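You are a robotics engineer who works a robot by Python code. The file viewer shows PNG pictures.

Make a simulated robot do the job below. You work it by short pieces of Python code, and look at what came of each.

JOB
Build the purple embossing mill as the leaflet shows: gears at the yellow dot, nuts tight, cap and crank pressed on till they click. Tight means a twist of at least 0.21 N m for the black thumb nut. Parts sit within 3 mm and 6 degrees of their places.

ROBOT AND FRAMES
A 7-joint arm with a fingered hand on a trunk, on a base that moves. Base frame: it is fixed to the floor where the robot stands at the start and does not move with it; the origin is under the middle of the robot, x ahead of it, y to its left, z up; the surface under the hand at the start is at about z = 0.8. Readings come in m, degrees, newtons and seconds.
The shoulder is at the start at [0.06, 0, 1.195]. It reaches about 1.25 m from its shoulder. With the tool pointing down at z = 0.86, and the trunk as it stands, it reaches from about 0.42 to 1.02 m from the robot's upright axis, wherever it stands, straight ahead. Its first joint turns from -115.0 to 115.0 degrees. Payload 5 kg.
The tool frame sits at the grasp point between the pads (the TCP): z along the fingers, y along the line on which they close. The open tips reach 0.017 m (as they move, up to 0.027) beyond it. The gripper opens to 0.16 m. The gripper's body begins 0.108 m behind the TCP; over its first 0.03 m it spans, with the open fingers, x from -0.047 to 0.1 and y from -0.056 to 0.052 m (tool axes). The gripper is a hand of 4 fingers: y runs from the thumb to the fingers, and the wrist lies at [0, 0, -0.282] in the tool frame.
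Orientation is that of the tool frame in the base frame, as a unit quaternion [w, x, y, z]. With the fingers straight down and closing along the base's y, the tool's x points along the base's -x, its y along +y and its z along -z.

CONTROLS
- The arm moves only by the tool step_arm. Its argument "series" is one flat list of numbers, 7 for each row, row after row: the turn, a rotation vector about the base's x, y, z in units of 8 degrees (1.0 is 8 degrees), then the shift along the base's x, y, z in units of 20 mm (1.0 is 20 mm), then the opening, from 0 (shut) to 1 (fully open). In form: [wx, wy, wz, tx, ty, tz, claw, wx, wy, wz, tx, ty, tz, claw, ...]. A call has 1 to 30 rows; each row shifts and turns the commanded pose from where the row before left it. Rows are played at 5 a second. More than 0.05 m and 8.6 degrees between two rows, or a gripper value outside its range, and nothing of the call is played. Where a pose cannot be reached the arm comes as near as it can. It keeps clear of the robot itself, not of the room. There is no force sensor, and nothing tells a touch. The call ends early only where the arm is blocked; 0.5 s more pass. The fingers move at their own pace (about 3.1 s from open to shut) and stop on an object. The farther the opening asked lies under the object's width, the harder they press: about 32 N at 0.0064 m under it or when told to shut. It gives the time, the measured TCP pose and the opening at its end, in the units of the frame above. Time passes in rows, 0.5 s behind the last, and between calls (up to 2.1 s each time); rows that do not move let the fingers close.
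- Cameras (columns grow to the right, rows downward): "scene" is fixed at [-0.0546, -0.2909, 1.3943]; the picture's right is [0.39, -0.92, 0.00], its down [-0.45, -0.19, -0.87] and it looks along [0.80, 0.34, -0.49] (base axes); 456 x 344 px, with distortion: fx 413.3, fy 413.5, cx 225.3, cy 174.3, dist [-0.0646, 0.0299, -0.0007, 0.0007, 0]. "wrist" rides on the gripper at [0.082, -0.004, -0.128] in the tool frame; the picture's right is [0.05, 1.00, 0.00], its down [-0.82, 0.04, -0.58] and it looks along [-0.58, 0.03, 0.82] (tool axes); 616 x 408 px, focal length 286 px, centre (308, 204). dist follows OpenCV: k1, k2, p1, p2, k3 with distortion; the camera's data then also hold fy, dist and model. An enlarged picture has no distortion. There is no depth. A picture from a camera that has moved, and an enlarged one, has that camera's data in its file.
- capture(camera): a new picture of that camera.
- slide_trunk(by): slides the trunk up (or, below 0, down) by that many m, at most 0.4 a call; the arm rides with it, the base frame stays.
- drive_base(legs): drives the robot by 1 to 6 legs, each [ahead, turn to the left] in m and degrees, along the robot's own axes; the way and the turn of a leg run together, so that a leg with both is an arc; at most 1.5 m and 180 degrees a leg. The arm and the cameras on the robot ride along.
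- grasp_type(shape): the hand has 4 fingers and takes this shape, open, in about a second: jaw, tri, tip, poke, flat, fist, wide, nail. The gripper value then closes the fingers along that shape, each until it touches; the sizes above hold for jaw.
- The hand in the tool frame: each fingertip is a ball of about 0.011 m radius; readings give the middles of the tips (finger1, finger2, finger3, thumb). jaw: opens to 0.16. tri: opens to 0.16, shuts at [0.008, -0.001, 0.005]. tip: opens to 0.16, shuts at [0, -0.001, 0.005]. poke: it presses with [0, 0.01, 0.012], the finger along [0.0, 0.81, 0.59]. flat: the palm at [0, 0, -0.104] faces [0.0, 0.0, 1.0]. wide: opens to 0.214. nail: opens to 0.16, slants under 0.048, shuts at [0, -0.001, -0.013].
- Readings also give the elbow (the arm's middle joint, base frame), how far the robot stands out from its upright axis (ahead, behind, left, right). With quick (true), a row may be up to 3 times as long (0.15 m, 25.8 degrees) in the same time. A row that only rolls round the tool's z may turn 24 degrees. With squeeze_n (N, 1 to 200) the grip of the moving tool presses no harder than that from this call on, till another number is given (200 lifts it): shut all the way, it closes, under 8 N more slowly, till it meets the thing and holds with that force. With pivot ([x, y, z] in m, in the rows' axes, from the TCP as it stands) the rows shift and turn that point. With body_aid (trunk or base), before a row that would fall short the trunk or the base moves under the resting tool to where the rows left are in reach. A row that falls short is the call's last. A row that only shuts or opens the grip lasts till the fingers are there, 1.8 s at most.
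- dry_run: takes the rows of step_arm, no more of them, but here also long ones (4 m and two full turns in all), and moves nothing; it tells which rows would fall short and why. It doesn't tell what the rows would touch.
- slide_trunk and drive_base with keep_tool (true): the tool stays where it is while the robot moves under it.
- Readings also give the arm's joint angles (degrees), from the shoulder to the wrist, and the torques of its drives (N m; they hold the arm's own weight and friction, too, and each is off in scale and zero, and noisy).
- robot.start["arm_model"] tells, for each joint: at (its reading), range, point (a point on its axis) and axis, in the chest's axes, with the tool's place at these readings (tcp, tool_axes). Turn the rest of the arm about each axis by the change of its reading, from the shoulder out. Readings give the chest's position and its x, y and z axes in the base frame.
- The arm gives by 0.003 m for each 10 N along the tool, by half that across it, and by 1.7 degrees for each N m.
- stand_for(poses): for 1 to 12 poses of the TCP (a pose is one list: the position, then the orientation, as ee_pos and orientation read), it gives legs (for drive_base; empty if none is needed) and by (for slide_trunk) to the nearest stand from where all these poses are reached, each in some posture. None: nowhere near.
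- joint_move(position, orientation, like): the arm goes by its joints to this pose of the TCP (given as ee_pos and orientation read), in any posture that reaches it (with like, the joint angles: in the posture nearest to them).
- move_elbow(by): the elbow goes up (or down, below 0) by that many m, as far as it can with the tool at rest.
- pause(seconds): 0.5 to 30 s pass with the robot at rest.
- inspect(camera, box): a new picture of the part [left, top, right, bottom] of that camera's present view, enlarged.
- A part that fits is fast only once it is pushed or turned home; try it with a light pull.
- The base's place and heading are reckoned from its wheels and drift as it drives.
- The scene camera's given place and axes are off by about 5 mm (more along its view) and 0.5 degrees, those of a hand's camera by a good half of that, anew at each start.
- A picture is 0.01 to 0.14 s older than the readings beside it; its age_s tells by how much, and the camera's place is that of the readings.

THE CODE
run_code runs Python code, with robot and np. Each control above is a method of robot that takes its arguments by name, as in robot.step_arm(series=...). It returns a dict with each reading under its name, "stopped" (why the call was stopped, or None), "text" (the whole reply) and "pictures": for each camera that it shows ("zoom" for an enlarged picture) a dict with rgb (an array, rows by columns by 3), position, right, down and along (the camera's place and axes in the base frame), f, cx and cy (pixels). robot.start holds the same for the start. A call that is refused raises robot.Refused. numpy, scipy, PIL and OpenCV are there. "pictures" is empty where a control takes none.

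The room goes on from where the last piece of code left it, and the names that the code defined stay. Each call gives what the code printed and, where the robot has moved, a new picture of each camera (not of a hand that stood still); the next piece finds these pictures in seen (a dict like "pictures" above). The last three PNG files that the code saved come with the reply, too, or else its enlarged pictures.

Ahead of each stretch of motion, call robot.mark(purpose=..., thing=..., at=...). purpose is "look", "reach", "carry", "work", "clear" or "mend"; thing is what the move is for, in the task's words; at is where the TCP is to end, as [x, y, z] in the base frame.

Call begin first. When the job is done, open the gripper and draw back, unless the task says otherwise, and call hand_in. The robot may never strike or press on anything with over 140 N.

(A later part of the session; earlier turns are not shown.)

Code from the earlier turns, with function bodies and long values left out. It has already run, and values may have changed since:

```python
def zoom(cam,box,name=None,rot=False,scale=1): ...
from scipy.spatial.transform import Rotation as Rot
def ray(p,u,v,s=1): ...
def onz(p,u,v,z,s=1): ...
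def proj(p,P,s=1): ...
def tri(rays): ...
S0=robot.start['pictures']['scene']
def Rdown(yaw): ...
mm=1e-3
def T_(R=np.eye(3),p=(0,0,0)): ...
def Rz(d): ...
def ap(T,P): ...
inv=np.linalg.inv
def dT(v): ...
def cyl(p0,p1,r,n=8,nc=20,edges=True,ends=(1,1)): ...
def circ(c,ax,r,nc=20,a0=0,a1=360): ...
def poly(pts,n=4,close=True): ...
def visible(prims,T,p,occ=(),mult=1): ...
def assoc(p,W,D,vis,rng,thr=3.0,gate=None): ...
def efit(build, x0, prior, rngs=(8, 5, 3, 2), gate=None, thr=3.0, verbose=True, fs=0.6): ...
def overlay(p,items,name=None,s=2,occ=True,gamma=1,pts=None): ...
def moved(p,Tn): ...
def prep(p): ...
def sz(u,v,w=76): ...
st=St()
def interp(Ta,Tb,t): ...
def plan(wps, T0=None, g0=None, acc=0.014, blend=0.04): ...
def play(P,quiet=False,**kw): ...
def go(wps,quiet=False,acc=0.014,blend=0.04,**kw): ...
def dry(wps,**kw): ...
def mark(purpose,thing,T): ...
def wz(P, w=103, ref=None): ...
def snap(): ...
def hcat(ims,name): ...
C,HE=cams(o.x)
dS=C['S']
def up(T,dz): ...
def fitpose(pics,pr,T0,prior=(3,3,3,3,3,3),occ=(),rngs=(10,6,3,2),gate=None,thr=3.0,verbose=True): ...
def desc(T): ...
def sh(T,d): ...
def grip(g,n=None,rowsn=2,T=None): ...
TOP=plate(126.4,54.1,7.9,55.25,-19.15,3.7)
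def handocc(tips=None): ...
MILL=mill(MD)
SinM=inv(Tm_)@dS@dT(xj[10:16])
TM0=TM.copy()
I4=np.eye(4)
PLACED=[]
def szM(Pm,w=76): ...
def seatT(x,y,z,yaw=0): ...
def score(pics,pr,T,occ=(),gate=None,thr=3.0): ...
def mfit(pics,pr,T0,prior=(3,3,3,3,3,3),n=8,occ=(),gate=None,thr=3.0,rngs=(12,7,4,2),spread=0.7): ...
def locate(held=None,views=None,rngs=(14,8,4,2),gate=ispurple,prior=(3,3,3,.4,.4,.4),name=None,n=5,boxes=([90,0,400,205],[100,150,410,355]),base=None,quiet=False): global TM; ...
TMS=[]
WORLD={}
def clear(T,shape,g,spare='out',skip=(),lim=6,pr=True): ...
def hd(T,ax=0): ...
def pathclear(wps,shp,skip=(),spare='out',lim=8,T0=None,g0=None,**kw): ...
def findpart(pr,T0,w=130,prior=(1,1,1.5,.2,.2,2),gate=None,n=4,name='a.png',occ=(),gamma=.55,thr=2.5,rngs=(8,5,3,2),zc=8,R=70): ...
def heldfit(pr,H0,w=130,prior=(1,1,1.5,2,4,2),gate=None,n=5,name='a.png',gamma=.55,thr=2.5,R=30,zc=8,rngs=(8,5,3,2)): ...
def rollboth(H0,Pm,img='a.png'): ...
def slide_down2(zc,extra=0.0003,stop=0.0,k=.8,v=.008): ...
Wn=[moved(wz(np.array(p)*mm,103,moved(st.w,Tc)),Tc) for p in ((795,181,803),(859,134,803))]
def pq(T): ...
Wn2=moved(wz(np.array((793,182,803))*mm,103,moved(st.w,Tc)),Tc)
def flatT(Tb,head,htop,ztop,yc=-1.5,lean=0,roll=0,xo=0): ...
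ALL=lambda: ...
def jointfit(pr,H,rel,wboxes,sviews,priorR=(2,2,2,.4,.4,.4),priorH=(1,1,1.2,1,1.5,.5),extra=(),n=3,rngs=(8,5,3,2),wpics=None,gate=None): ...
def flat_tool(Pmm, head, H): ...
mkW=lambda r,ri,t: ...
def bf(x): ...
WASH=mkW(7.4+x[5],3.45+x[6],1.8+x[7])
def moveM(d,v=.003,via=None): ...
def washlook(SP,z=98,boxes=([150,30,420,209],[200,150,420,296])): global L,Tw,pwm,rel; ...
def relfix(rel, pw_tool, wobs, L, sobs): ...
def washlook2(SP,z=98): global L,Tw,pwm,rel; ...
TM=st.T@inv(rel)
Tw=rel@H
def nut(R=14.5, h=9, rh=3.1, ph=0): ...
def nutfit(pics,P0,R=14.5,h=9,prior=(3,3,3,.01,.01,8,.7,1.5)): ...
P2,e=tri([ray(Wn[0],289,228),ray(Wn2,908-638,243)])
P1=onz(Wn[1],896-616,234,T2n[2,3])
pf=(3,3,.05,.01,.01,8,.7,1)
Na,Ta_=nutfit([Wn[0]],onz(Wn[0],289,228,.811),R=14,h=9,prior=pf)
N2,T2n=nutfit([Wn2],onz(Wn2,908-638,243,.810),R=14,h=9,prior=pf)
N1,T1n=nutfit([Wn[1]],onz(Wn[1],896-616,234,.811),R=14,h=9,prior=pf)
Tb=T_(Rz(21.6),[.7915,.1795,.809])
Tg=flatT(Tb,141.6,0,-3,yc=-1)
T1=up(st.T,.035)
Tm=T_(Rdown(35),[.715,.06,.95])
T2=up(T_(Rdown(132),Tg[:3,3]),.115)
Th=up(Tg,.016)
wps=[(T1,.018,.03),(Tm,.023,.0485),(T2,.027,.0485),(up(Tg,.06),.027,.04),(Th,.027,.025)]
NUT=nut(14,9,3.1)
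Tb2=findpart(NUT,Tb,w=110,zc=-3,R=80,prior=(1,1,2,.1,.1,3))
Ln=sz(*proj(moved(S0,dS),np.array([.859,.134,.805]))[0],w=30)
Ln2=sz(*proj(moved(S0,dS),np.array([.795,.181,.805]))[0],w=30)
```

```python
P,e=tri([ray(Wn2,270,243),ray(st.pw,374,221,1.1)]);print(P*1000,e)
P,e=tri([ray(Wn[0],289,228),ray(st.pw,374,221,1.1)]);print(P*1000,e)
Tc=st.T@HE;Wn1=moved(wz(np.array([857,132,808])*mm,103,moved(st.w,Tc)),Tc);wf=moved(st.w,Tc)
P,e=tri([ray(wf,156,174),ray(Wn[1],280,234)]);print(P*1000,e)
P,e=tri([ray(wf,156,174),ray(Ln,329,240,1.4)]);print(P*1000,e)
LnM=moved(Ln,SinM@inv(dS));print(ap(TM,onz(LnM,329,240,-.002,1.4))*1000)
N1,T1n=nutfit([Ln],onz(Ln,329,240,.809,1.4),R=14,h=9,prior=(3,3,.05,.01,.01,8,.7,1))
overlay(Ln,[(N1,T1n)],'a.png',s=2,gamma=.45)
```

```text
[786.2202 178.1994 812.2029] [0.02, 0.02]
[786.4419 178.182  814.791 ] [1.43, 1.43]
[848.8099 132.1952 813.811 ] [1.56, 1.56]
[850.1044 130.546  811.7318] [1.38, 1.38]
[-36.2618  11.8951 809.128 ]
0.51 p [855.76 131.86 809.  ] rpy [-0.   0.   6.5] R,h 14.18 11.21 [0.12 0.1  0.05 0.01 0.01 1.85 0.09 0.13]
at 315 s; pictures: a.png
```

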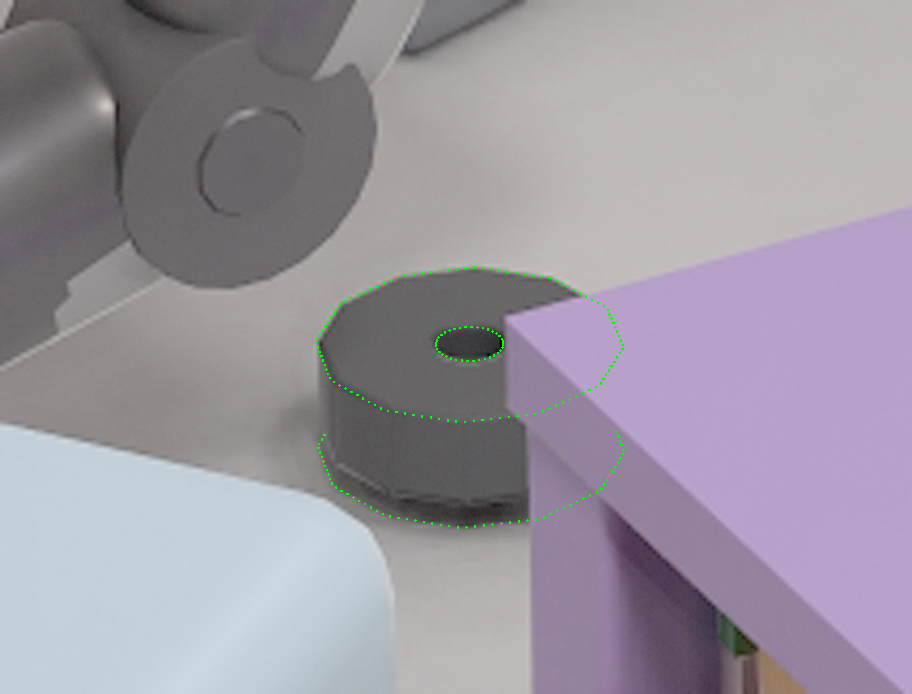

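```python
pwh=st.pw;Pn=onz(pwh,374,221,.8113,1.1);Tb=T_(Rz(hd(Tb2)),Pn);head=hd(Tb2)+120
Tg=flatT(Tb,head,0,-2.6,yc=-1,roll=-1);print(desc(Tg),head)
clear(Tg,'nail',27,'both',skip=('nut2',),lim=8)
play(plan([(up(Tg,.009),.027,.005),(Tg,.027,.004)],blend=.003)+[(Tg,.027),(Tg,0),(Tg,0)],squeeze_n=15);print(st.r['fingertips'])
NUT=nut(13.75,8.9,3.1)
H=heldfit(NUT,inv(Tg)@Tb,w=110,zc=-3,R=30,prior=(1,1,1.5,1,1,3))
```

```text
p [785.72 179.26 808.72] rpy [ 179.      0.   -129.48] 140.51661477555731
   [(-2.6, 'table', 'spare')]
t 318.4 stop None pos [0.7884, 0.1788, 0.8114] err mm [ 2.7 -0.5  2.7] deg [0.72 0.12 0.41] grip 0.0 
 q [0.2, 44.1, 17.2, 124.7, -39.0, 16.7, -91.3] tq [0.46, -38.96, 0.78, -6.31, 0.13, -0.39, 0.08]
[[0.0298, 0.1212, -0.0109], [0.0001, 0.0065, -0.0124], [-0.0305, 0.1218, -0.0105], [-0.0003, -0.0109, -0.0141]]
 score 0.26 p [ 1.54  0.99 -1.91] rpy [ 179.33   -1.28 -150.81]
at 318 s; pictures: scene, wrist, a.png
```

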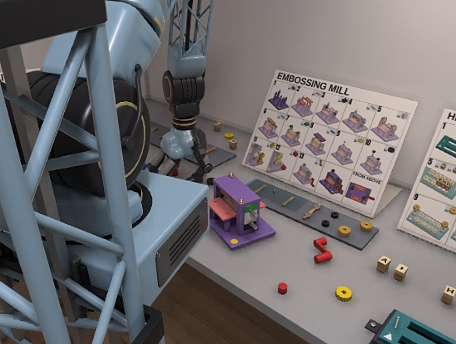

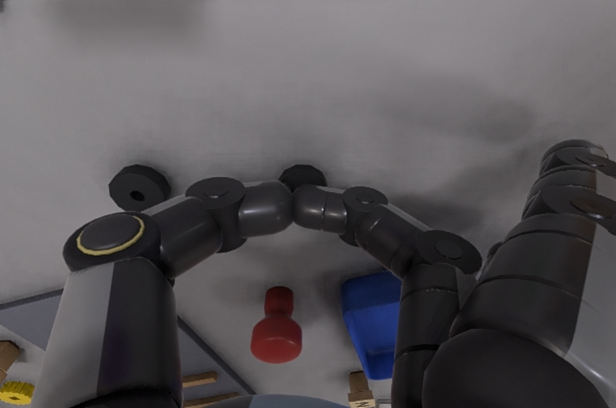

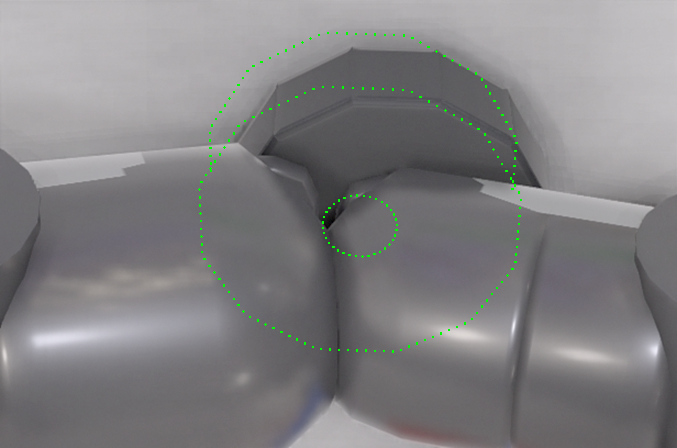

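```python
mark('mend','black thumb nut',up(Tg,-.003))
grip(0.029,rowsn=1)
NUT=nut(14,9,3.1)
Tb2=findpart(NUT,T_(Rz(20.5),[.784,.182,.808]),w=110,zc=-3,R=70,prior=(1,1,2,.1,.1,4));print(desc(inv(st.T)@Tb2))
```

```text
t 319.6 stop None pos [0.7884, 0.1788, 0.8115] err mm [ 2.7 -0.5  2.8] deg [0.72 0.12 0.41] grip 0.0262 
 q [0.2, 44.1, 17.2, 124.7, -39.0, 16.7, -91.3] tq [0.98, -39.11, 0.86, -6.22, 0.22, -0.36, 0.14]
 tips [0.0002, 0.0246, -0.0113] [-0.0001, -0.0273, -0.0132]
 score 0.46 p [783.91 182.68 807.88] rpy [ 0.02  0.13 20.69]
p [-1.49  3.55  0.9 ] rpy [ 179.16    0.36 -150.17]
at 320 s; pictures: scene, wrist, a.png
```

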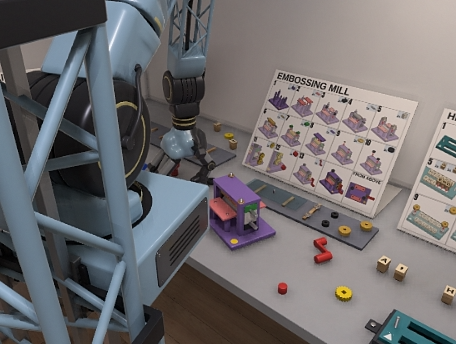

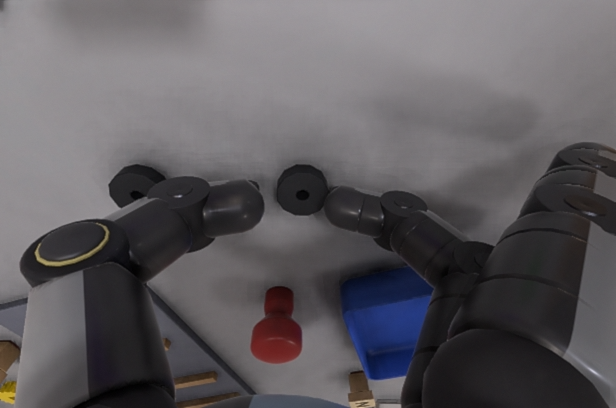

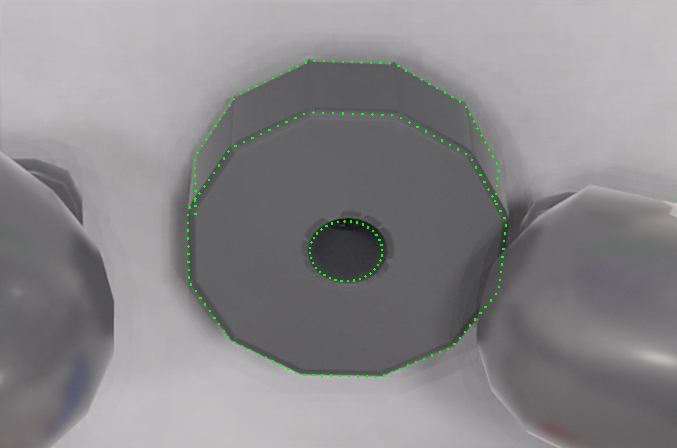

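```python
Tb=T_(Rz(hd(Tb2)),Tb2[:3,3]);Tg=flatT(Tb,hd(Tb2)+120,0,-2.9,yc=-1,roll=-1,xo=.2);print(desc(Tg))
play(plan([(up(Tg,.003),.029,.003),(Tg,.029,.003)],blend=.001)+[(Tg,.029),(Tg,0),(Tg,0)],squeeze_n=15);print(st.r['fingertips'])
if st.r['grip_width']>0.012:
    mark('carry','black thumb nut',[.751,.031,.915])
    go([(up(Tg,.03),0,.008)],acc=.006);print(st.r['fingertips'])
H=heldfit(NUT,inv(Tg)@Tb,w=110,zc=-3,R=30,prior=(1,1,1.5,2,2,3))
```

```text
p [783.23 183.5  805.  ] rpy [ 179.      0.   -129.31]
t 321.8 stop None pos [0.788, 0.1847, 0.8085] err mm [4.8 1.2 3.5] deg [0.72 0.12 0.23] grip 0.0181 
 q [-0.8, 44.4, 16.7, 124.8, -39.1, 16.2, -90.6] tq [2.03, -38.06, 1.4, -5.36, 0.17, -0.27, 0.06]
[[0.0301, 0.1103, -0.0027], [0.0002, 0.0186, -0.0112], [-0.0301, 0.1097, -0.0034], [-0.0003, -0.0238, -0.0132]]
t 323.3 stop None pos [0.7868, 0.1835, 0.8381] err mm [3.6 0.  3.1] deg [0.72 0.12 0.23] grip 0.0178 
 q [2.1, 41.3, 20.0, 125.5, -37.5, 19.3, -92.3] tq [2.31, -38.09, 1.6, -6.18, 0.13, -0.24, 0.15]
[[0.0307, 0.1079, -0.0013], [0.0002, 0.0186, -0.0112], [-0.0298, 0.1078, -0.0016], [-0.0003, -0.0238, -0.0132]]
 score 0.57 p [ 0.72 -1.31 -3.06] rpy [ 179.68   -0.22 -156.61]
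at 323 s; pictures: scene, wrist, a.png
```

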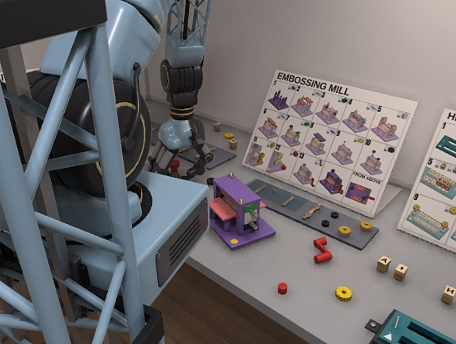

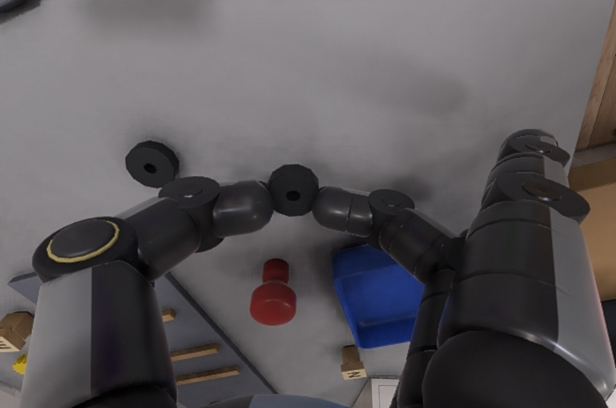

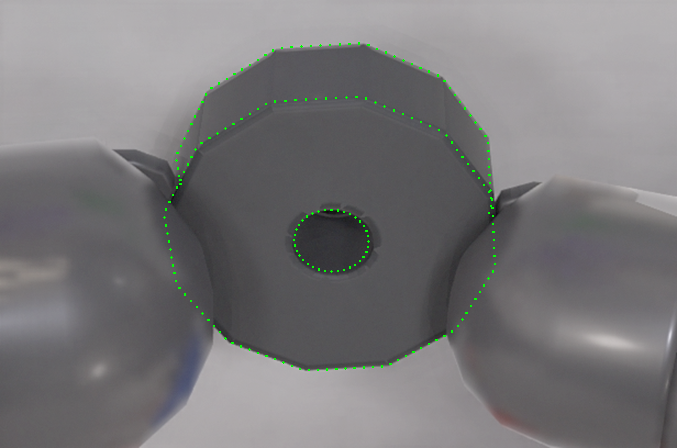

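```python
PR=NUT;WORLD.pop('nut2');H0=H.copy()
TM=sh(TM0,[-.001,.001,.0003]);SP=np.array([-55.0,19.05,0])
Th=flat_tool(SP+[0,0,114],138,H);Ta=up(Th,.014);T1=interp(st.T,Ta,.3);T1[2,3]=Ta[2,3]
wps=[(T1,0,.035),(Ta,0,.035),(Th,0,.008)]
pathclear(wps,'nail',spare='both',blend=.025,g0=.018,lim=12);dry(wps)
mark('carry','black thumb nut',up(Th,-.008))
go(wps,blend=.025,acc=.01)
H=heldfit(NUT,H,w=110,zc=-3,R=0,prior=(1,1,1.5,2,2,3),n=3,name=None)
rel=locate((PR,H),boxes=([130,0,400,179],[240,90,380,183]),n=5,name='b.png');print('PART',desc(rel@H))
L=szM(SP+[0,0,102],34)
hcat([overlay(moved(st.ph,rel@HE),[(NUT,rel@H),(MILL,I4),(TOP,PLACED[-3][2])],s=1,gamma=.5),overlay(L,[(NUT,rel@H),(MILL,I4)],s=1.4,gamma=.5)],'a.png')
```

```text
path clearance []
10 rows: every row is in reach
fingertips at the last pose, as now bent (base frame): [[0.652, 0.083, 0.926], [0.739, 0.046, 0.937], [0.692, 0.128, 0.927], [0.77, 0.018, 0.939]]
t 325.6 stop None pos [0.7533, 0.0337, 0.9246] err mm [ 3.8 -0.2  3.2] deg [0.63 0.28 0.41] grip 0.0169 
 q [25.5, 29.0, 27.3, 133.5, -31.4, 23.9, -110.9] tq [1.6, -31.5, 0.92, -7.76, 0.08, -0.32, 0.09]
 score 0.59 p [ 1.02 -0.54 -3.98] rpy [ 176.94   -3.55 -156.86]
 locate score 0.25 dev [-2.61  1.3   0.98] [-0.12 -0.17 -0.18] sd [0.58 0.67 0.82]
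PART p [-57.46  17.18 113.93] rpy [ -2.88   3.44 152.62]
at 326 s; pictures: scene, wrist, b.png, a.png
```

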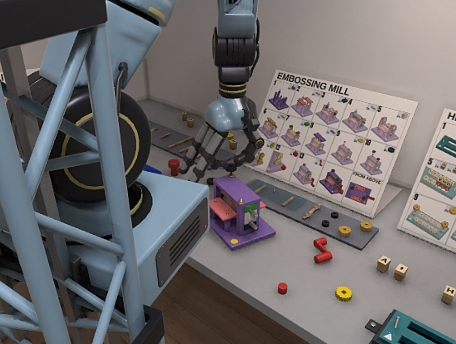

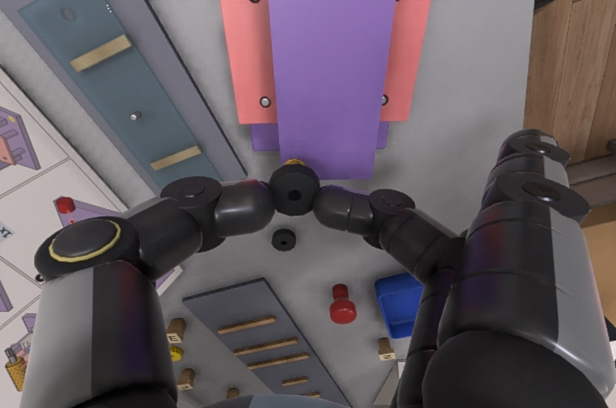

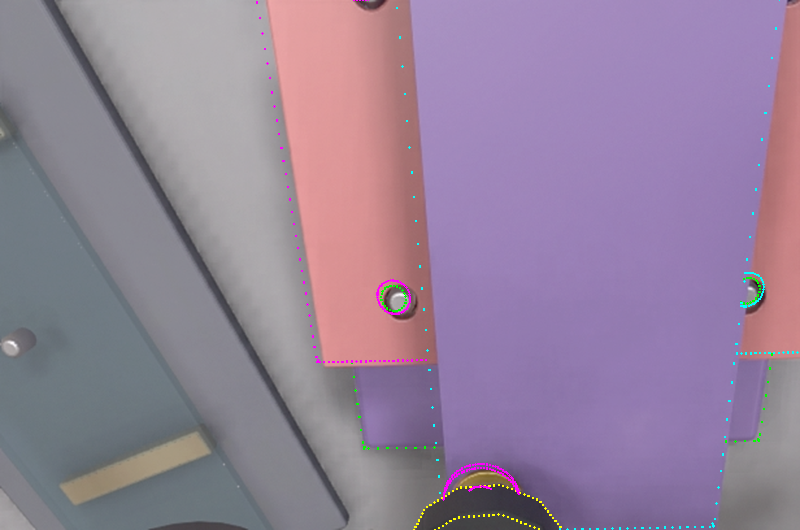

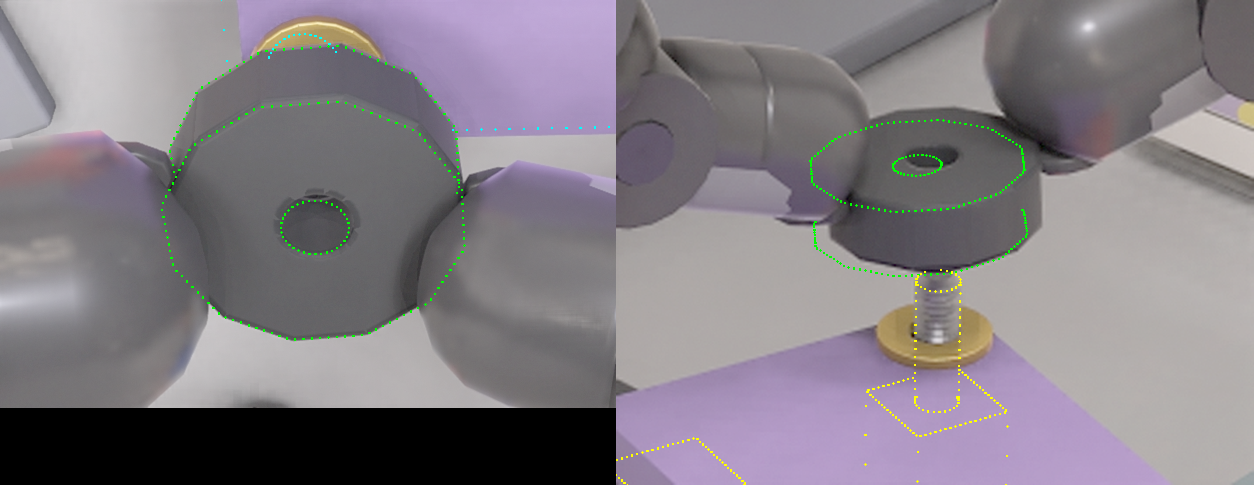

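```python
def setplaced(n,T): PLACED[:]=[(m,p,(T if m==n else t)) for m,p,t in PLACED]
def getplaced(n): return [t for m,p,t in PLACED if m==n][0]
def locate2(held,boxes,use=('top','redA','redB','wash1','wash2'),n=6,rngs=(16,10,5,3,2),prior=(3,3,3,.5,.5,.5),name='b.png',spread=2,rel=None):
    global TM
    snap();rel=inv(TM)@st.T if rel is None else rel;pics=[prep(zoom('wrist',b)) for b in boxes];ho=handocc()
    items=[('mill',MILL,I4)]+PLACED
    def mk(r0):
        def bf(x):
            r=r0@dT(x);B=[];o=[(ho,r)]+([(held[0],r@held[1])] if held else [])
            for p in pics:
                q=moved(p,r@HE)
                for n_,pp,T in items:
                    if n_=='mill' or n_ in use: B.append((q,pp,T,[(a,b) for m,a,b in items if m!=n_]+o))
            return B
        return bf
    def sc(B):
        a=b=0
        for p,pp,T,oc in B:
            W,D,v=visible(pp,T,p,oc);ok,q,nn,wt=assoc(p,W,D,v,2,2.5,None);uv=proj(p,W);h,w=p['rgb'].shape[:2];r=((uv-q)*nn).sum(1)
            a+=(np.exp(-0.5*(r/0.9)**2)*ok*wt).sum();b+=(v&(uv[:,0]>4)&(uv[:,0]<w-4)&(uv[:,1]>4)&(uv[:,1]<h-4)).sum()
        return a/max(b,1)
    rs=np.random.RandomState(1);best=None
    for i in range(n):
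        r0=rel@dT(np.r_[rs.randn(3)*spread*(i>0),0,0,0]);bf=mk(r0);x,sd=efit(bf,np.zeros(6),prior,rngs=rngs,thr=2.5,verbose=False);s=sc(bf(x))
        if best is None or s>best[0]: best=(s,r0@dT(x),sd)
    s,r1,sd=best;d=inv(rel)@r1
    print(' locate2 %.2f'%s,'dev',(d[:3,3]*1000).round(2),np.degrees(Rot.from_matrix(d[:3,:3]).as_rotvec()).round(2),'sd',sd[:3].round(2))
    TM=st.T@inv(r1);st.rel=r1;st.pics=[moved(p,r1@HE) for p in pics]
    if name: overlay(st.pics[0],[(MILL,I4)]+([(held[0],r1@held[1])] if held else [])+[(pr,T) for n_,pr,T in PLACED],name,s=1.3,gamma=.7)
    return r1
import time;t0=time.time()
Ss=[szM((35,0,85),56),szM((-35,0,85),56)]
Tt=mfit(Ss,TOP,seatT(.6,-.1,80.3),(.7,.7,.3,.1,.1,.4),n=4,occ=[(NUT,rel@H),(handocc(),rel)],thr=2.5,rngs=(6,3,2))
TM=sh(TM0,[-.001,.001,.0003])
rel=locate2((NUT,H),([190,0,440,166],[240,90,400,196]));print('PART',desc(rel@H),time.time()-t0)
hcat([overlay(moved(st.ph,rel@HE),[(NUT,rel@H),(WASH,getplaced('wash1')),(TOP,getplaced('top'))],s=1,gamma=.5),overlay(L,[(NUT,rel@H),(MILL,I4),(TOP,getplaced('top')),(WASH,getplaced('wash1'))],s=1.4,gamma=.5)],'a.png')
```

```text
score 0.79 p [ 0.77 -0.33 80.88] rpy [0.17 0.18 0.29]
 locate2 0.67 dev [-0.85 -0.22 -0.83] [-0.6  -0.29 -0.56] sd [0.13 0.05 0.15]
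PART p [-55.57  18.59 115.73] rpy [ -2.39   3.51 153.03] 50.4071569442749
at 326 s; pictures: b.png, a.png
```

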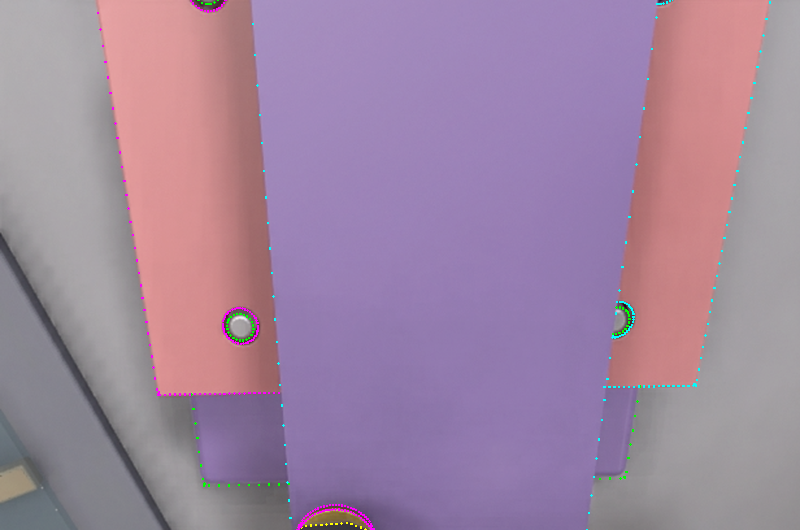

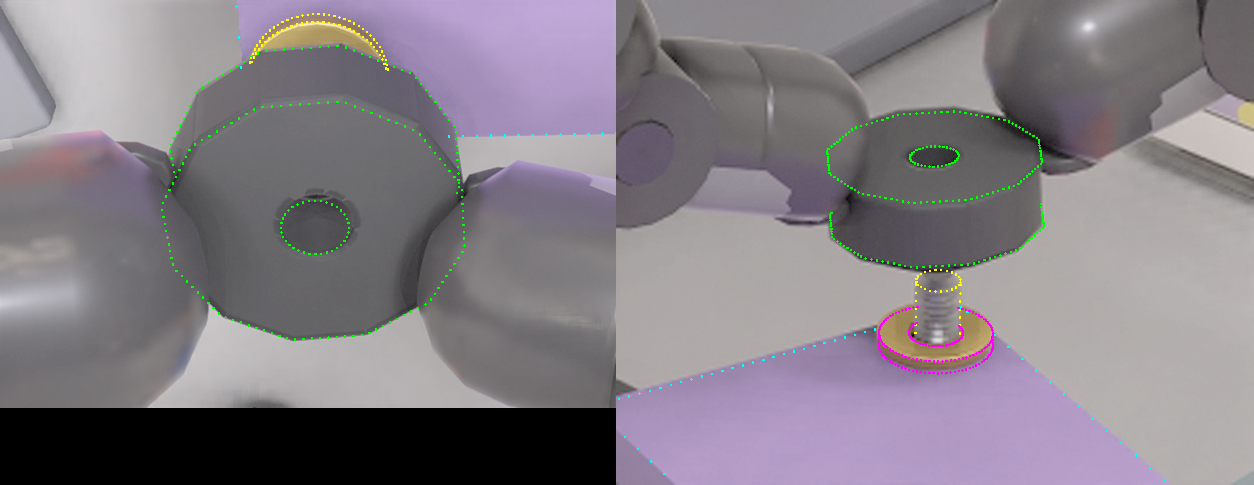

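```python
setplaced('top',seatT(.7,-.25,80.6,.2));setplaced('wash1',seatT(-55.1,18.8,88.6));setplaced('wash2',seatT(55.0,-19.7,88.6))
HN=11.2
def nutboth(SP,z=102,prior=(1,1,1.2,2,2,2),n=4):
    global H,L,Tw
    rel=st.rel;snap();pw=moved(wz(ap(H,[0,0,-.003]),110,moved(st.w,HE)),rel@HE);L=szM(SP+[0,0,z],34)
    Tw=mfit([pw,L],NUT,rel@H,prior,n=n,occ=[(handocc(),rel)],thr=2.5,rngs=(8,5,3,2));H=inv(rel)@Tw
    print(' bottom',(ap(Tw,[0,0,-HN*mm])*1000).round(2),'axis tilt deg',np.degrees(Tw[:2,2]).round(2),'| H',desc(H),'tilt in tool',np.degrees(H[:2,2]).round(2))
    hcat([overlay(pw,[(NUT,Tw),(WASH,getplaced('wash1')),(WASH,getplaced('wash2')),(TOP,getplaced('top'))],s=1,gamma=.5),overlay(L,[(NUT,Tw),(MILL,I4),(TOP,getplaced('top'))],s=1.4,gamma=.5)],'a.png')
nutboth(SP)
def nuttarget(SP,zb,k=.7):
    cur=st.rel@H;ax=np.cross(cur[:3,2],[0,0,1.]);R=Rot.from_rotvec(ax*k).as_matrix()@cur[:3,:3]
    Tp=T_(R,(SP+[0,0,zb])*mm+R@[0,0,HN*mm]);return TM@Tp@inv(H)
Tn=nuttarget(SP,99.3);print(desc(st.T),desc(Tn))
go([(up(Tn,.002),0,.003),(Tn,0,.002)],blend=.001)
rel=locate2((NUT,H),([190,0,440,166],[240,90,400,196]),n=2,rngs=(10,5,3,2),spread=1);nutboth(SP,100)
```

```text
score 0.56 p [-55.69  18.43 115.52] rpy [ -3.76   2.44 152.95]
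 bottom [-54.93  18.87 104.36] axis tilt deg [-3.88 -2.24] | H p [ 0.92 -0.38 -3.76] rpy [ 175.57   -2.47 -156.8 ] tilt in tool [-4.01  3.09]
p [749.46  33.85 921.42] rpy [-180.    0. -132.] p [749.61  33.34 916.46] rpy [ 178.25    2.6  -132.02]
t 327.5 stop None pos [0.753, 0.0337, 0.9183] err mm [3.4 0.4 1.8] deg [0.63 0.21 0.3 ] grip 0.0168 
 q [29.6, 30.3, 29.7, 133.7, -29.9, 22.2, -114.2] tq [0.81, -31.43, 1.67, -7.1, 0.08, -0.37, 0.22]
 locate2 0.63 dev [ 0.05 -0.44 -0.04] [ 0.24 -0.04 -0.04] sd [0.14 0.05 0.17]
 score 0.56 p [-55.33  19.29 110.2 ] rpy [ -1.76  -0.1  152.99]
 bottom [-55.19  19.61  99.  ] axis tilt deg [-0.7  -1.61] | H p [ 0.76 -0.33 -3.42] rpy [ 175.16   -1.77 -156.78] tilt in tool [-3.52  3.75]
at 327 s; pictures: scene, wrist, b.png, a.png
```

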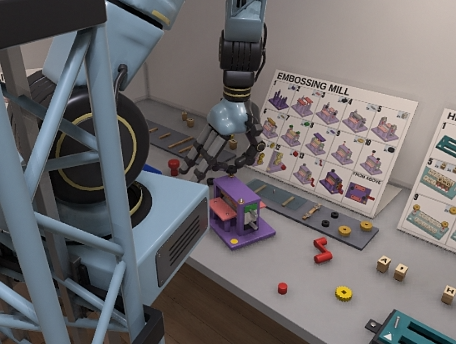

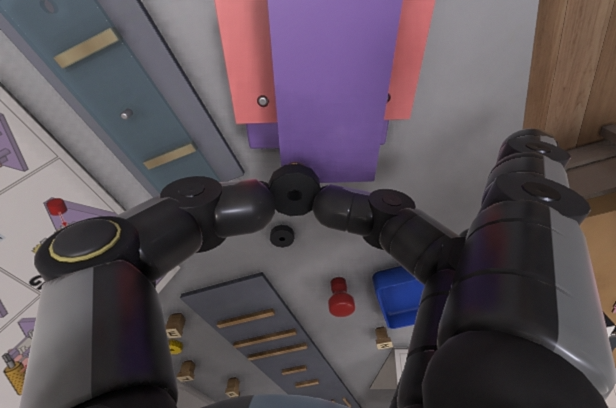

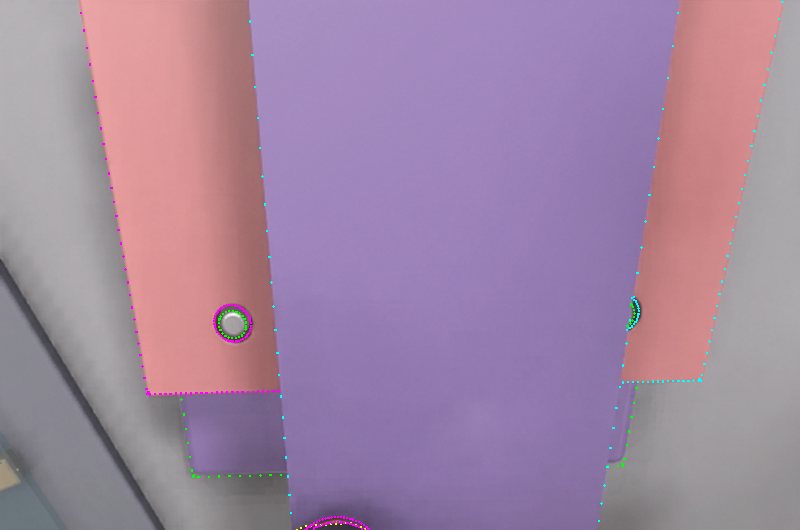

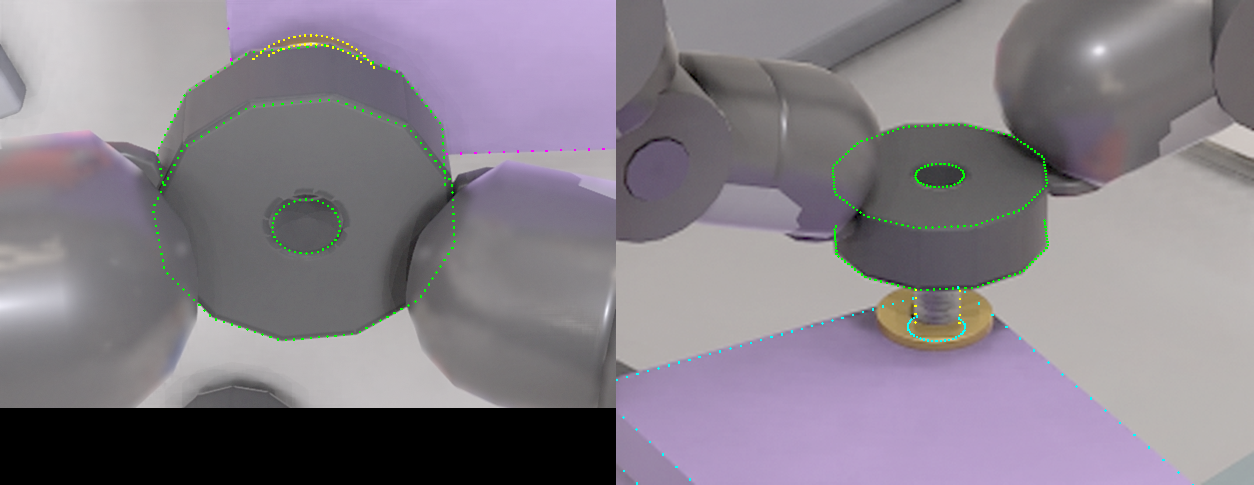

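```python
Tn=sh(st.T,TM0[:3,:3]@np.array([0.0001,-.0004,-.0045]))
go([(Tn,0,.002)]);print(st.r['fingertips'])
rel=locate2((NUT,H),([190,0,440,166],[240,90,400,196]),n=2,rngs=(10,5,3,2),spread=1);nutboth(SP,100)
```

```text
t 328.3 stop None pos [0.7535, 0.0332, 0.9161] err mm [ 4.3 -0.3  4.1] deg [0.53 0.17 0.3 ] grip 0.0166 
 q [29.2, 30.5, 29.3, 133.8, -30.2, 21.8, -113.9] tq [-0.25, -27.53, 3.21, -5.85, 0.26, -0.65, 0.18]
[[0.0307, 0.1079, -0.0013], [0.0004, 0.0195, -0.0108], [-0.0298, 0.1078, -0.0016], [-0.0003, -0.0204, -0.0142]]
 locate2 0.63 dev [ 0.51 -0.37 -2.67] [ 0.22 -0.46  0.05] sd [0.17 0.06 0.16]
 score 0.59 p [-54.59  18.92 107.63] rpy [ -1.4    0.7  153.35]
 bottom [-54.35  19.11  96.44] axis tilt deg [-1.26 -0.94] | H p [ 0.78 -0.   -2.73] rpy [ 175.55   -3.1  -157.14] tilt in tool [-4.58  2.9 ]
at 328 s; pictures: scene, wrist, b.png, a.png
```

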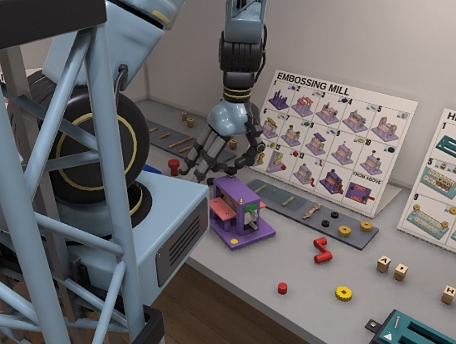

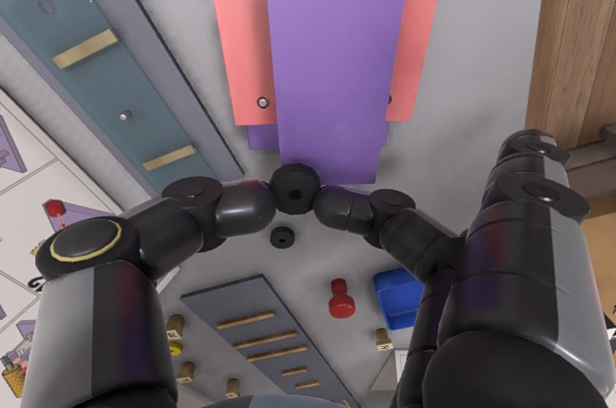

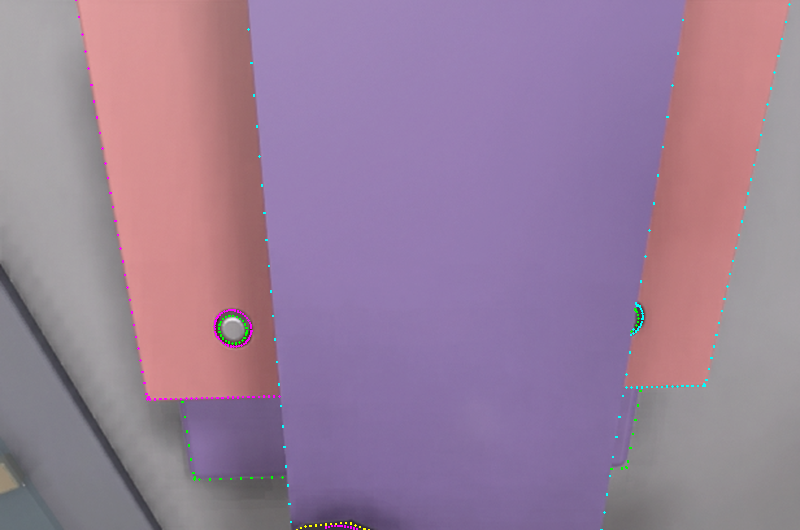

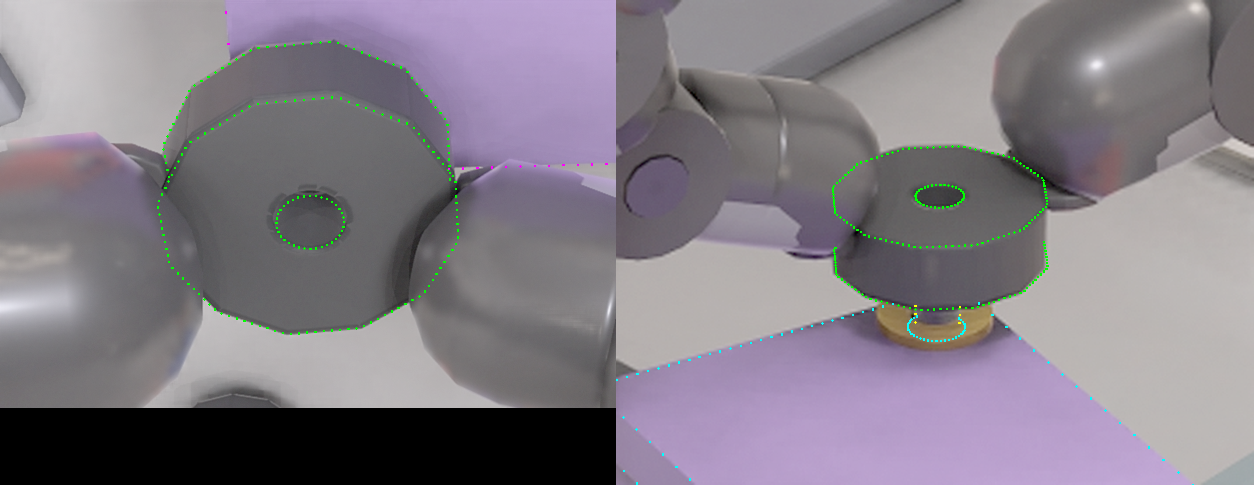

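```python
for T,r in TMS[-22:]:
    off=ap(TM0,r[:3,3])-T[:3,3];print(round(hd(T,1)),(r[:3,3]*1000).round(0),(off*1000).round(1))
def turnP(T0,c,angs,dz=0,g=0,Tend=None):
    out=[]
    for a in angs:
        f=a/angs[-1];R=Rz(a);T=T_(R,c-R@c+[0,0,dz*f])@T0
        if Tend is not None: T=T@interp(I4,Tend,f)
        out.append((T,g))
    return out
def ease(total,step):
    n=int(np.ceil(abs(total)/step))+1;w=np.ones(n);w[0]=w[-1]=.5;return np.cumsum(w)/w.sum()*total
c=ap(st.T,H[:3,3]);mark('work','black thumb nut',st.T)
Tw0=Tw.copy();P=turnP(st.T,c,ease(-90,8.4),dz=-.0002)
play(P);print(st.r['fingertips'])
rel=locate2((NUT,H),([130,0,400,179],[240,90,400,196]),n=3,rngs=(14,8,4,2),spread=1.5);nutboth(SP,100)
```

```text
52 [-56.  -2. 119.] [-1.7 -0.1 -0.6]
52 [-57.  -0. 109.] [-1.2  0.1 -0.5]
52 [-57.  -0.  98.] [-1.6  0.4 -0.3]
52 [-57.   0.  57.] [-1.8  0.1 -0.7]
-37 [ -1.   2. 135.] [ 2.  -0.5 -0.7]
-38 [-0.  1. 80.] [ 3.4 -0.7 -1.4]
-38 [-0. -0. 66.] [3.6 0.1 1.1]
-38 [-1. -1. 64.] [3.  1.  0.8]
53 [-57.  -1. 103.] [ 2.2 -0.9 -0.9]
52 [-57.  -2.  96.] [1.9 0.2 0.1]
52 [-57.   0.  86.] [ 2.7  0.2 -0.7]
52 [-57.   0.  82.] [ 2.7  0.2 -0.5]
-127 [ 58.   2. 104.] [ 2.9 -2.9 -0.4]
-128 [56. -0. 95.] [ 3.3 -2.7  0.2]
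-128 [56. -1. 89.] [ 3.4 -2.1  0.9]
-128 [57. -1. 83.] [ 2.9 -3.   2. ]
-38 [ -4.  -0. 112.] [ 2.8  2.2 -0.5]
-60 [-58.  22. 108.] [ 1.6 -0.9  1.1]
-60 [-56.  19. 100.] [1.6 0.5 1. ]
-60 [-54.  21.  94.] [ 2.5 -0.2  1.6]
-60 [ 56. -19. 104.] [ 1.9 -0.1  1. ]
138 [-59.  17. 110.] [ 1.8  1.8 -1.3]
t 331.0 stop None pos [0.7537, 0.0317, 0.9166] err mm [ 4.3 -0.5  4.8] deg [ 0.31 -0.41  0.37] grip 0.0162 
 q [2.9, 26.3, 1.6, 135.9, -3.0, 14.4, -47.7] tq [-0.68, -30.67, 1.14, -5.97, 0.54, -0.4, 0.1]
[[0.0307, 0.1079, -0.0013], [0.0004, 0.0195, -0.0108], [-0.0298, 0.1078, -0.0016], [-0.0002, -0.0215, -0.0142]]
 locate2 0.60 dev [-0.36  0.96 -0.18] [ 0.1  -0.05 -0.27] sd [0.11 0.05 0.23]
 score 0.56 p [-54.8   19.33 107.55] rpy [-0.18  1.89 63.98]
 bottom [-54.93  18.98  96.35] axis tilt deg [0.67 1.78] | H p [ 0.74 -0.73 -2.63] rpy [ 176.6    -3.3  -157.49] tilt in tool [-4.34  1.88]
at 331 s; pictures: scene, wrist, b.png, a.png
```

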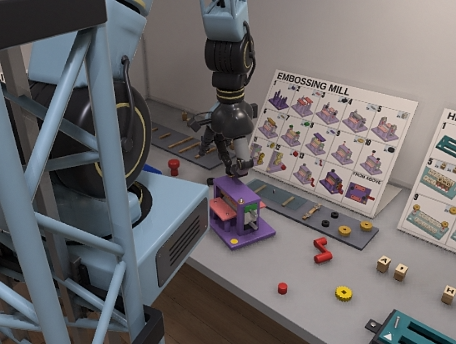

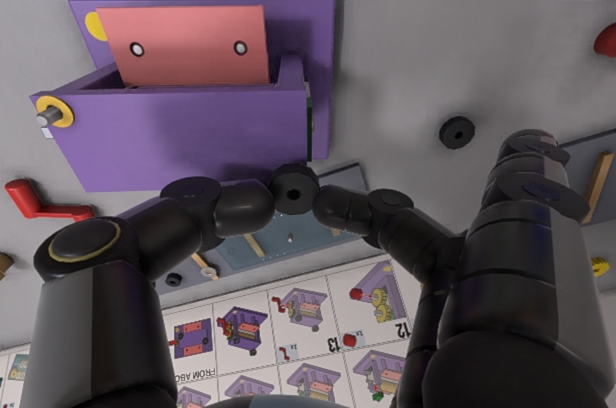

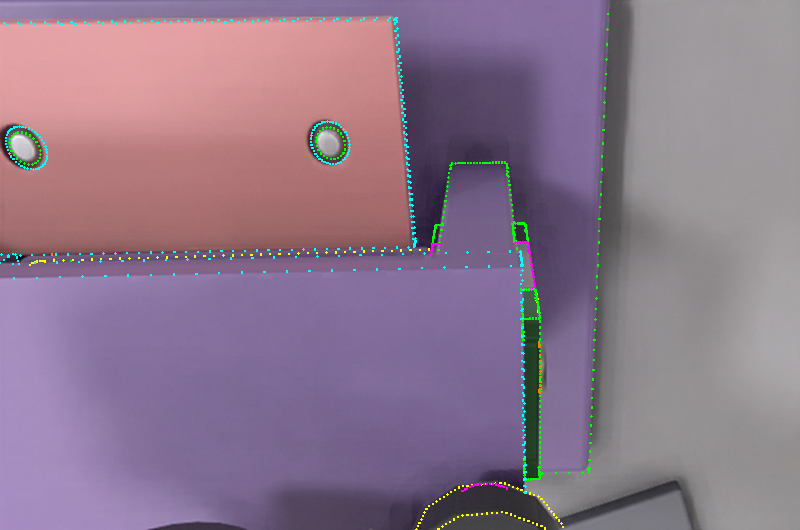

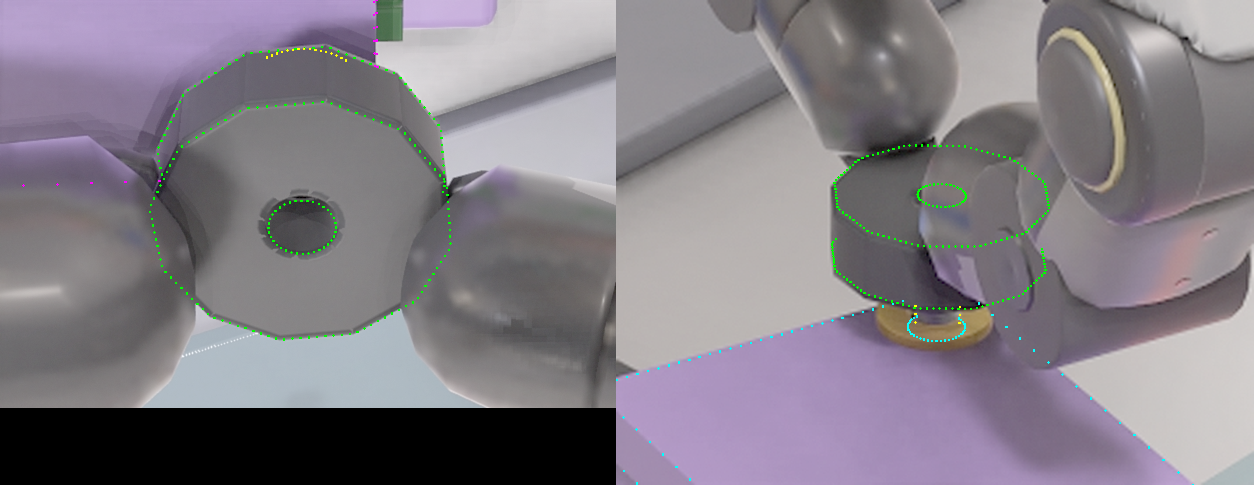

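```python
c=ap(st.T,H[:3,3]);P=turnP(st.T,c,ease(-132,8.4),dz=-.0006)
for T,g in P[-6:]: print(round(hd(T,1)),clear(T,'nail',17,'both',skip=('stud-1',),lim=8,pr=False))
play(P);print(st.r['fingertips'])
rel=locate2((NUT,H),([170,30,420,196],[200,190,420,336]),n=3,rngs=(14,8,4,2),spread=1.5);nutboth(SP,100)
```

```text
-47 []
-55 []
-63 []
-72 []
-80 []
-84 []
t 334.7 stop None pos [0.751, 0.0309, 0.9169] err mm [ 3.5 -0.4  5.7] deg [-0.52  0.11  0.41] grip 0.0162 
 q [-32.5, 33.7, -37.4, 132.4, 39.0, 27.8, 46.7] tq [-0.86, -31.22, -5.2, -7.62, 0.78, -0.02, 0.13]
[[0.0307, 0.1079, -0.0013], [0.0004, 0.0195, -0.0108], [-0.0298, 0.1078, -0.0016], [-0.0002, -0.0215, -0.0142]]
 locate2 0.63 dev [ 1.51 -0.47 -0.14] [-0.88 -1.13  0.08] sd [0.11 0.08 0.11]
 score 0.48 p [-55.95  19.66 106.23] rpy [  0.12   0.98 -68.13]
 bottom [-56.    19.85  95.03] axis tilt deg [ 0.25 -0.96] | H p [ 0.26 -0.84 -1.85] rpy [ 176.91   -3.19 -157.47] tilt in tool [-4.13  1.63]
at 335 s; pictures: scene, wrist, b.png, a.png
```

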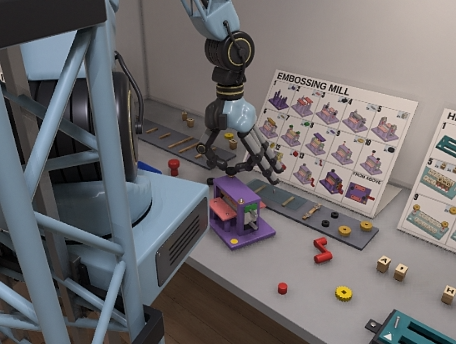

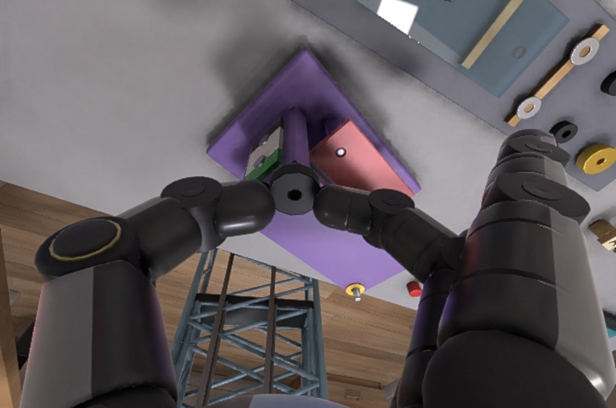

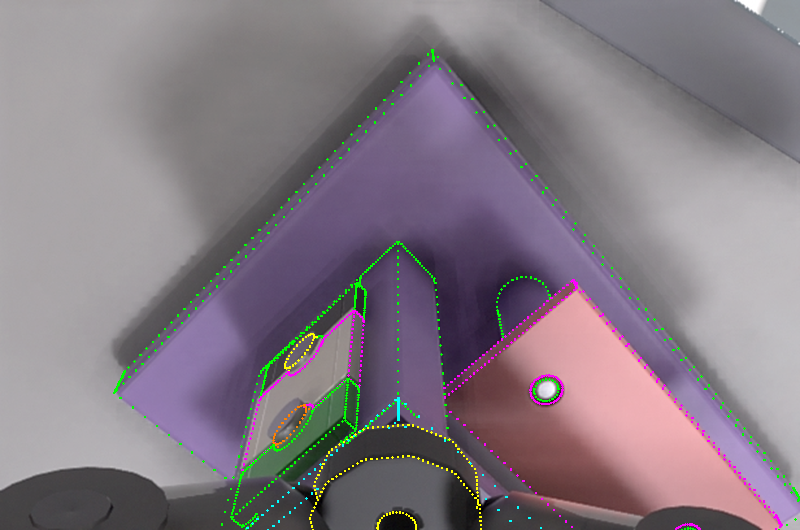

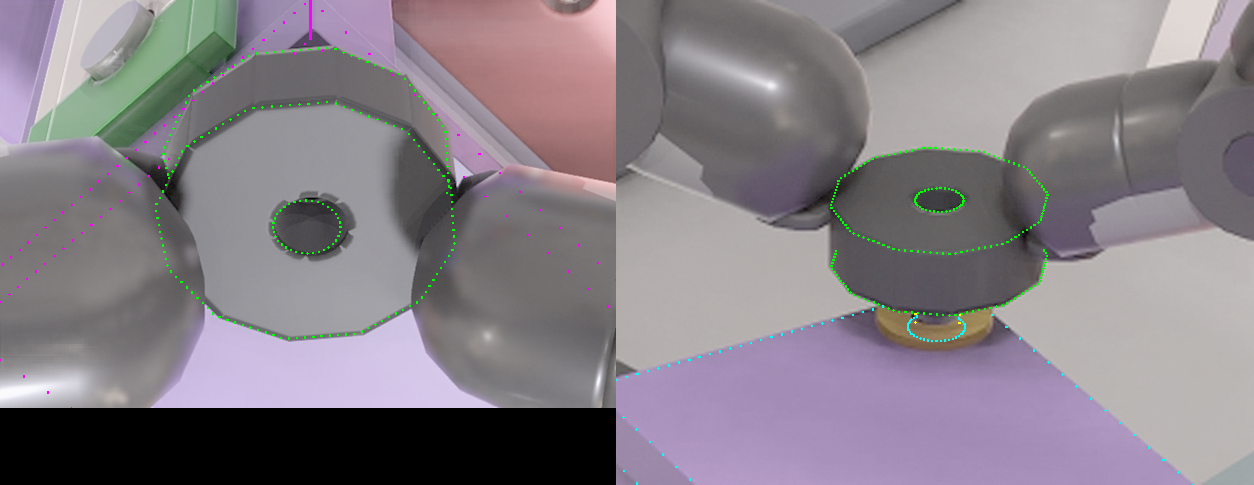

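```python
def nutz(SP,z0,yaw0=None,name=None,occ=True):
    Ls=szM(SP+[0,0,100],34);best=None;oc=[(handocc(),inv(TM)@st.T)] if occ else []
    for yaw in ((0,10,20) if yaw0 is None else (yaw0,)):
      for dz in (-1,0,1):
        T=fitpose([Ls],NUT,seatT(SP[0],SP[1],z0+dz,yaw),(.15,.15,1.5,.3,.3,5),oc,(8,5,3,2),None,2.5,False);s=score([Ls],NUT,T,oc,None,2.5)
        if best is None or s>best[0]: best=(s,T)
    print(' nut top %.2f'%best[0],desc(best[1]),'yaw30 %.1f'%(hd(best[1])%30));st.Ls=Ls
    if name: overlay(Ls,[(NUT,best[1])],name,s=1.4,gamma=.5)
    return best[1]
Tz=nutz(SP,106.5)
go([(up(st.T,.005),0,.002)]);print(st.r['fingertips'])
Tz=nutz(SP,107,name='a.png')
```

```text
nut top 0.64 p [-55.03  18.99 106.87] rpy [ 0.02  0.04 21.07] yaw30 21.1
t 335.6 stop None pos [0.7517, 0.0308, 0.9171] err mm [ 4.2 -0.5  0.9] deg [-0.42  0.23  0.41] grip 0.0147 
 q [-32.6, 33.6, -37.6, 132.4, 38.7, 28.0, 46.8] tq [0.35, -35.05, -7.27, -10.01, 0.07, -0.19, 0.26]
[[0.0307, 0.1079, -0.0013], [-0.0004, 0.0192, -0.01], [-0.0298, 0.1078, -0.0016], [-0.0001, -0.0207, -0.0129]]
 nut top 0.62 p [-55.04  18.98 106.89] rpy [ 0.04  0.05 21.1 ] yaw30 21.1
at 336 s; pictures: scene, wrist, a.png
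```

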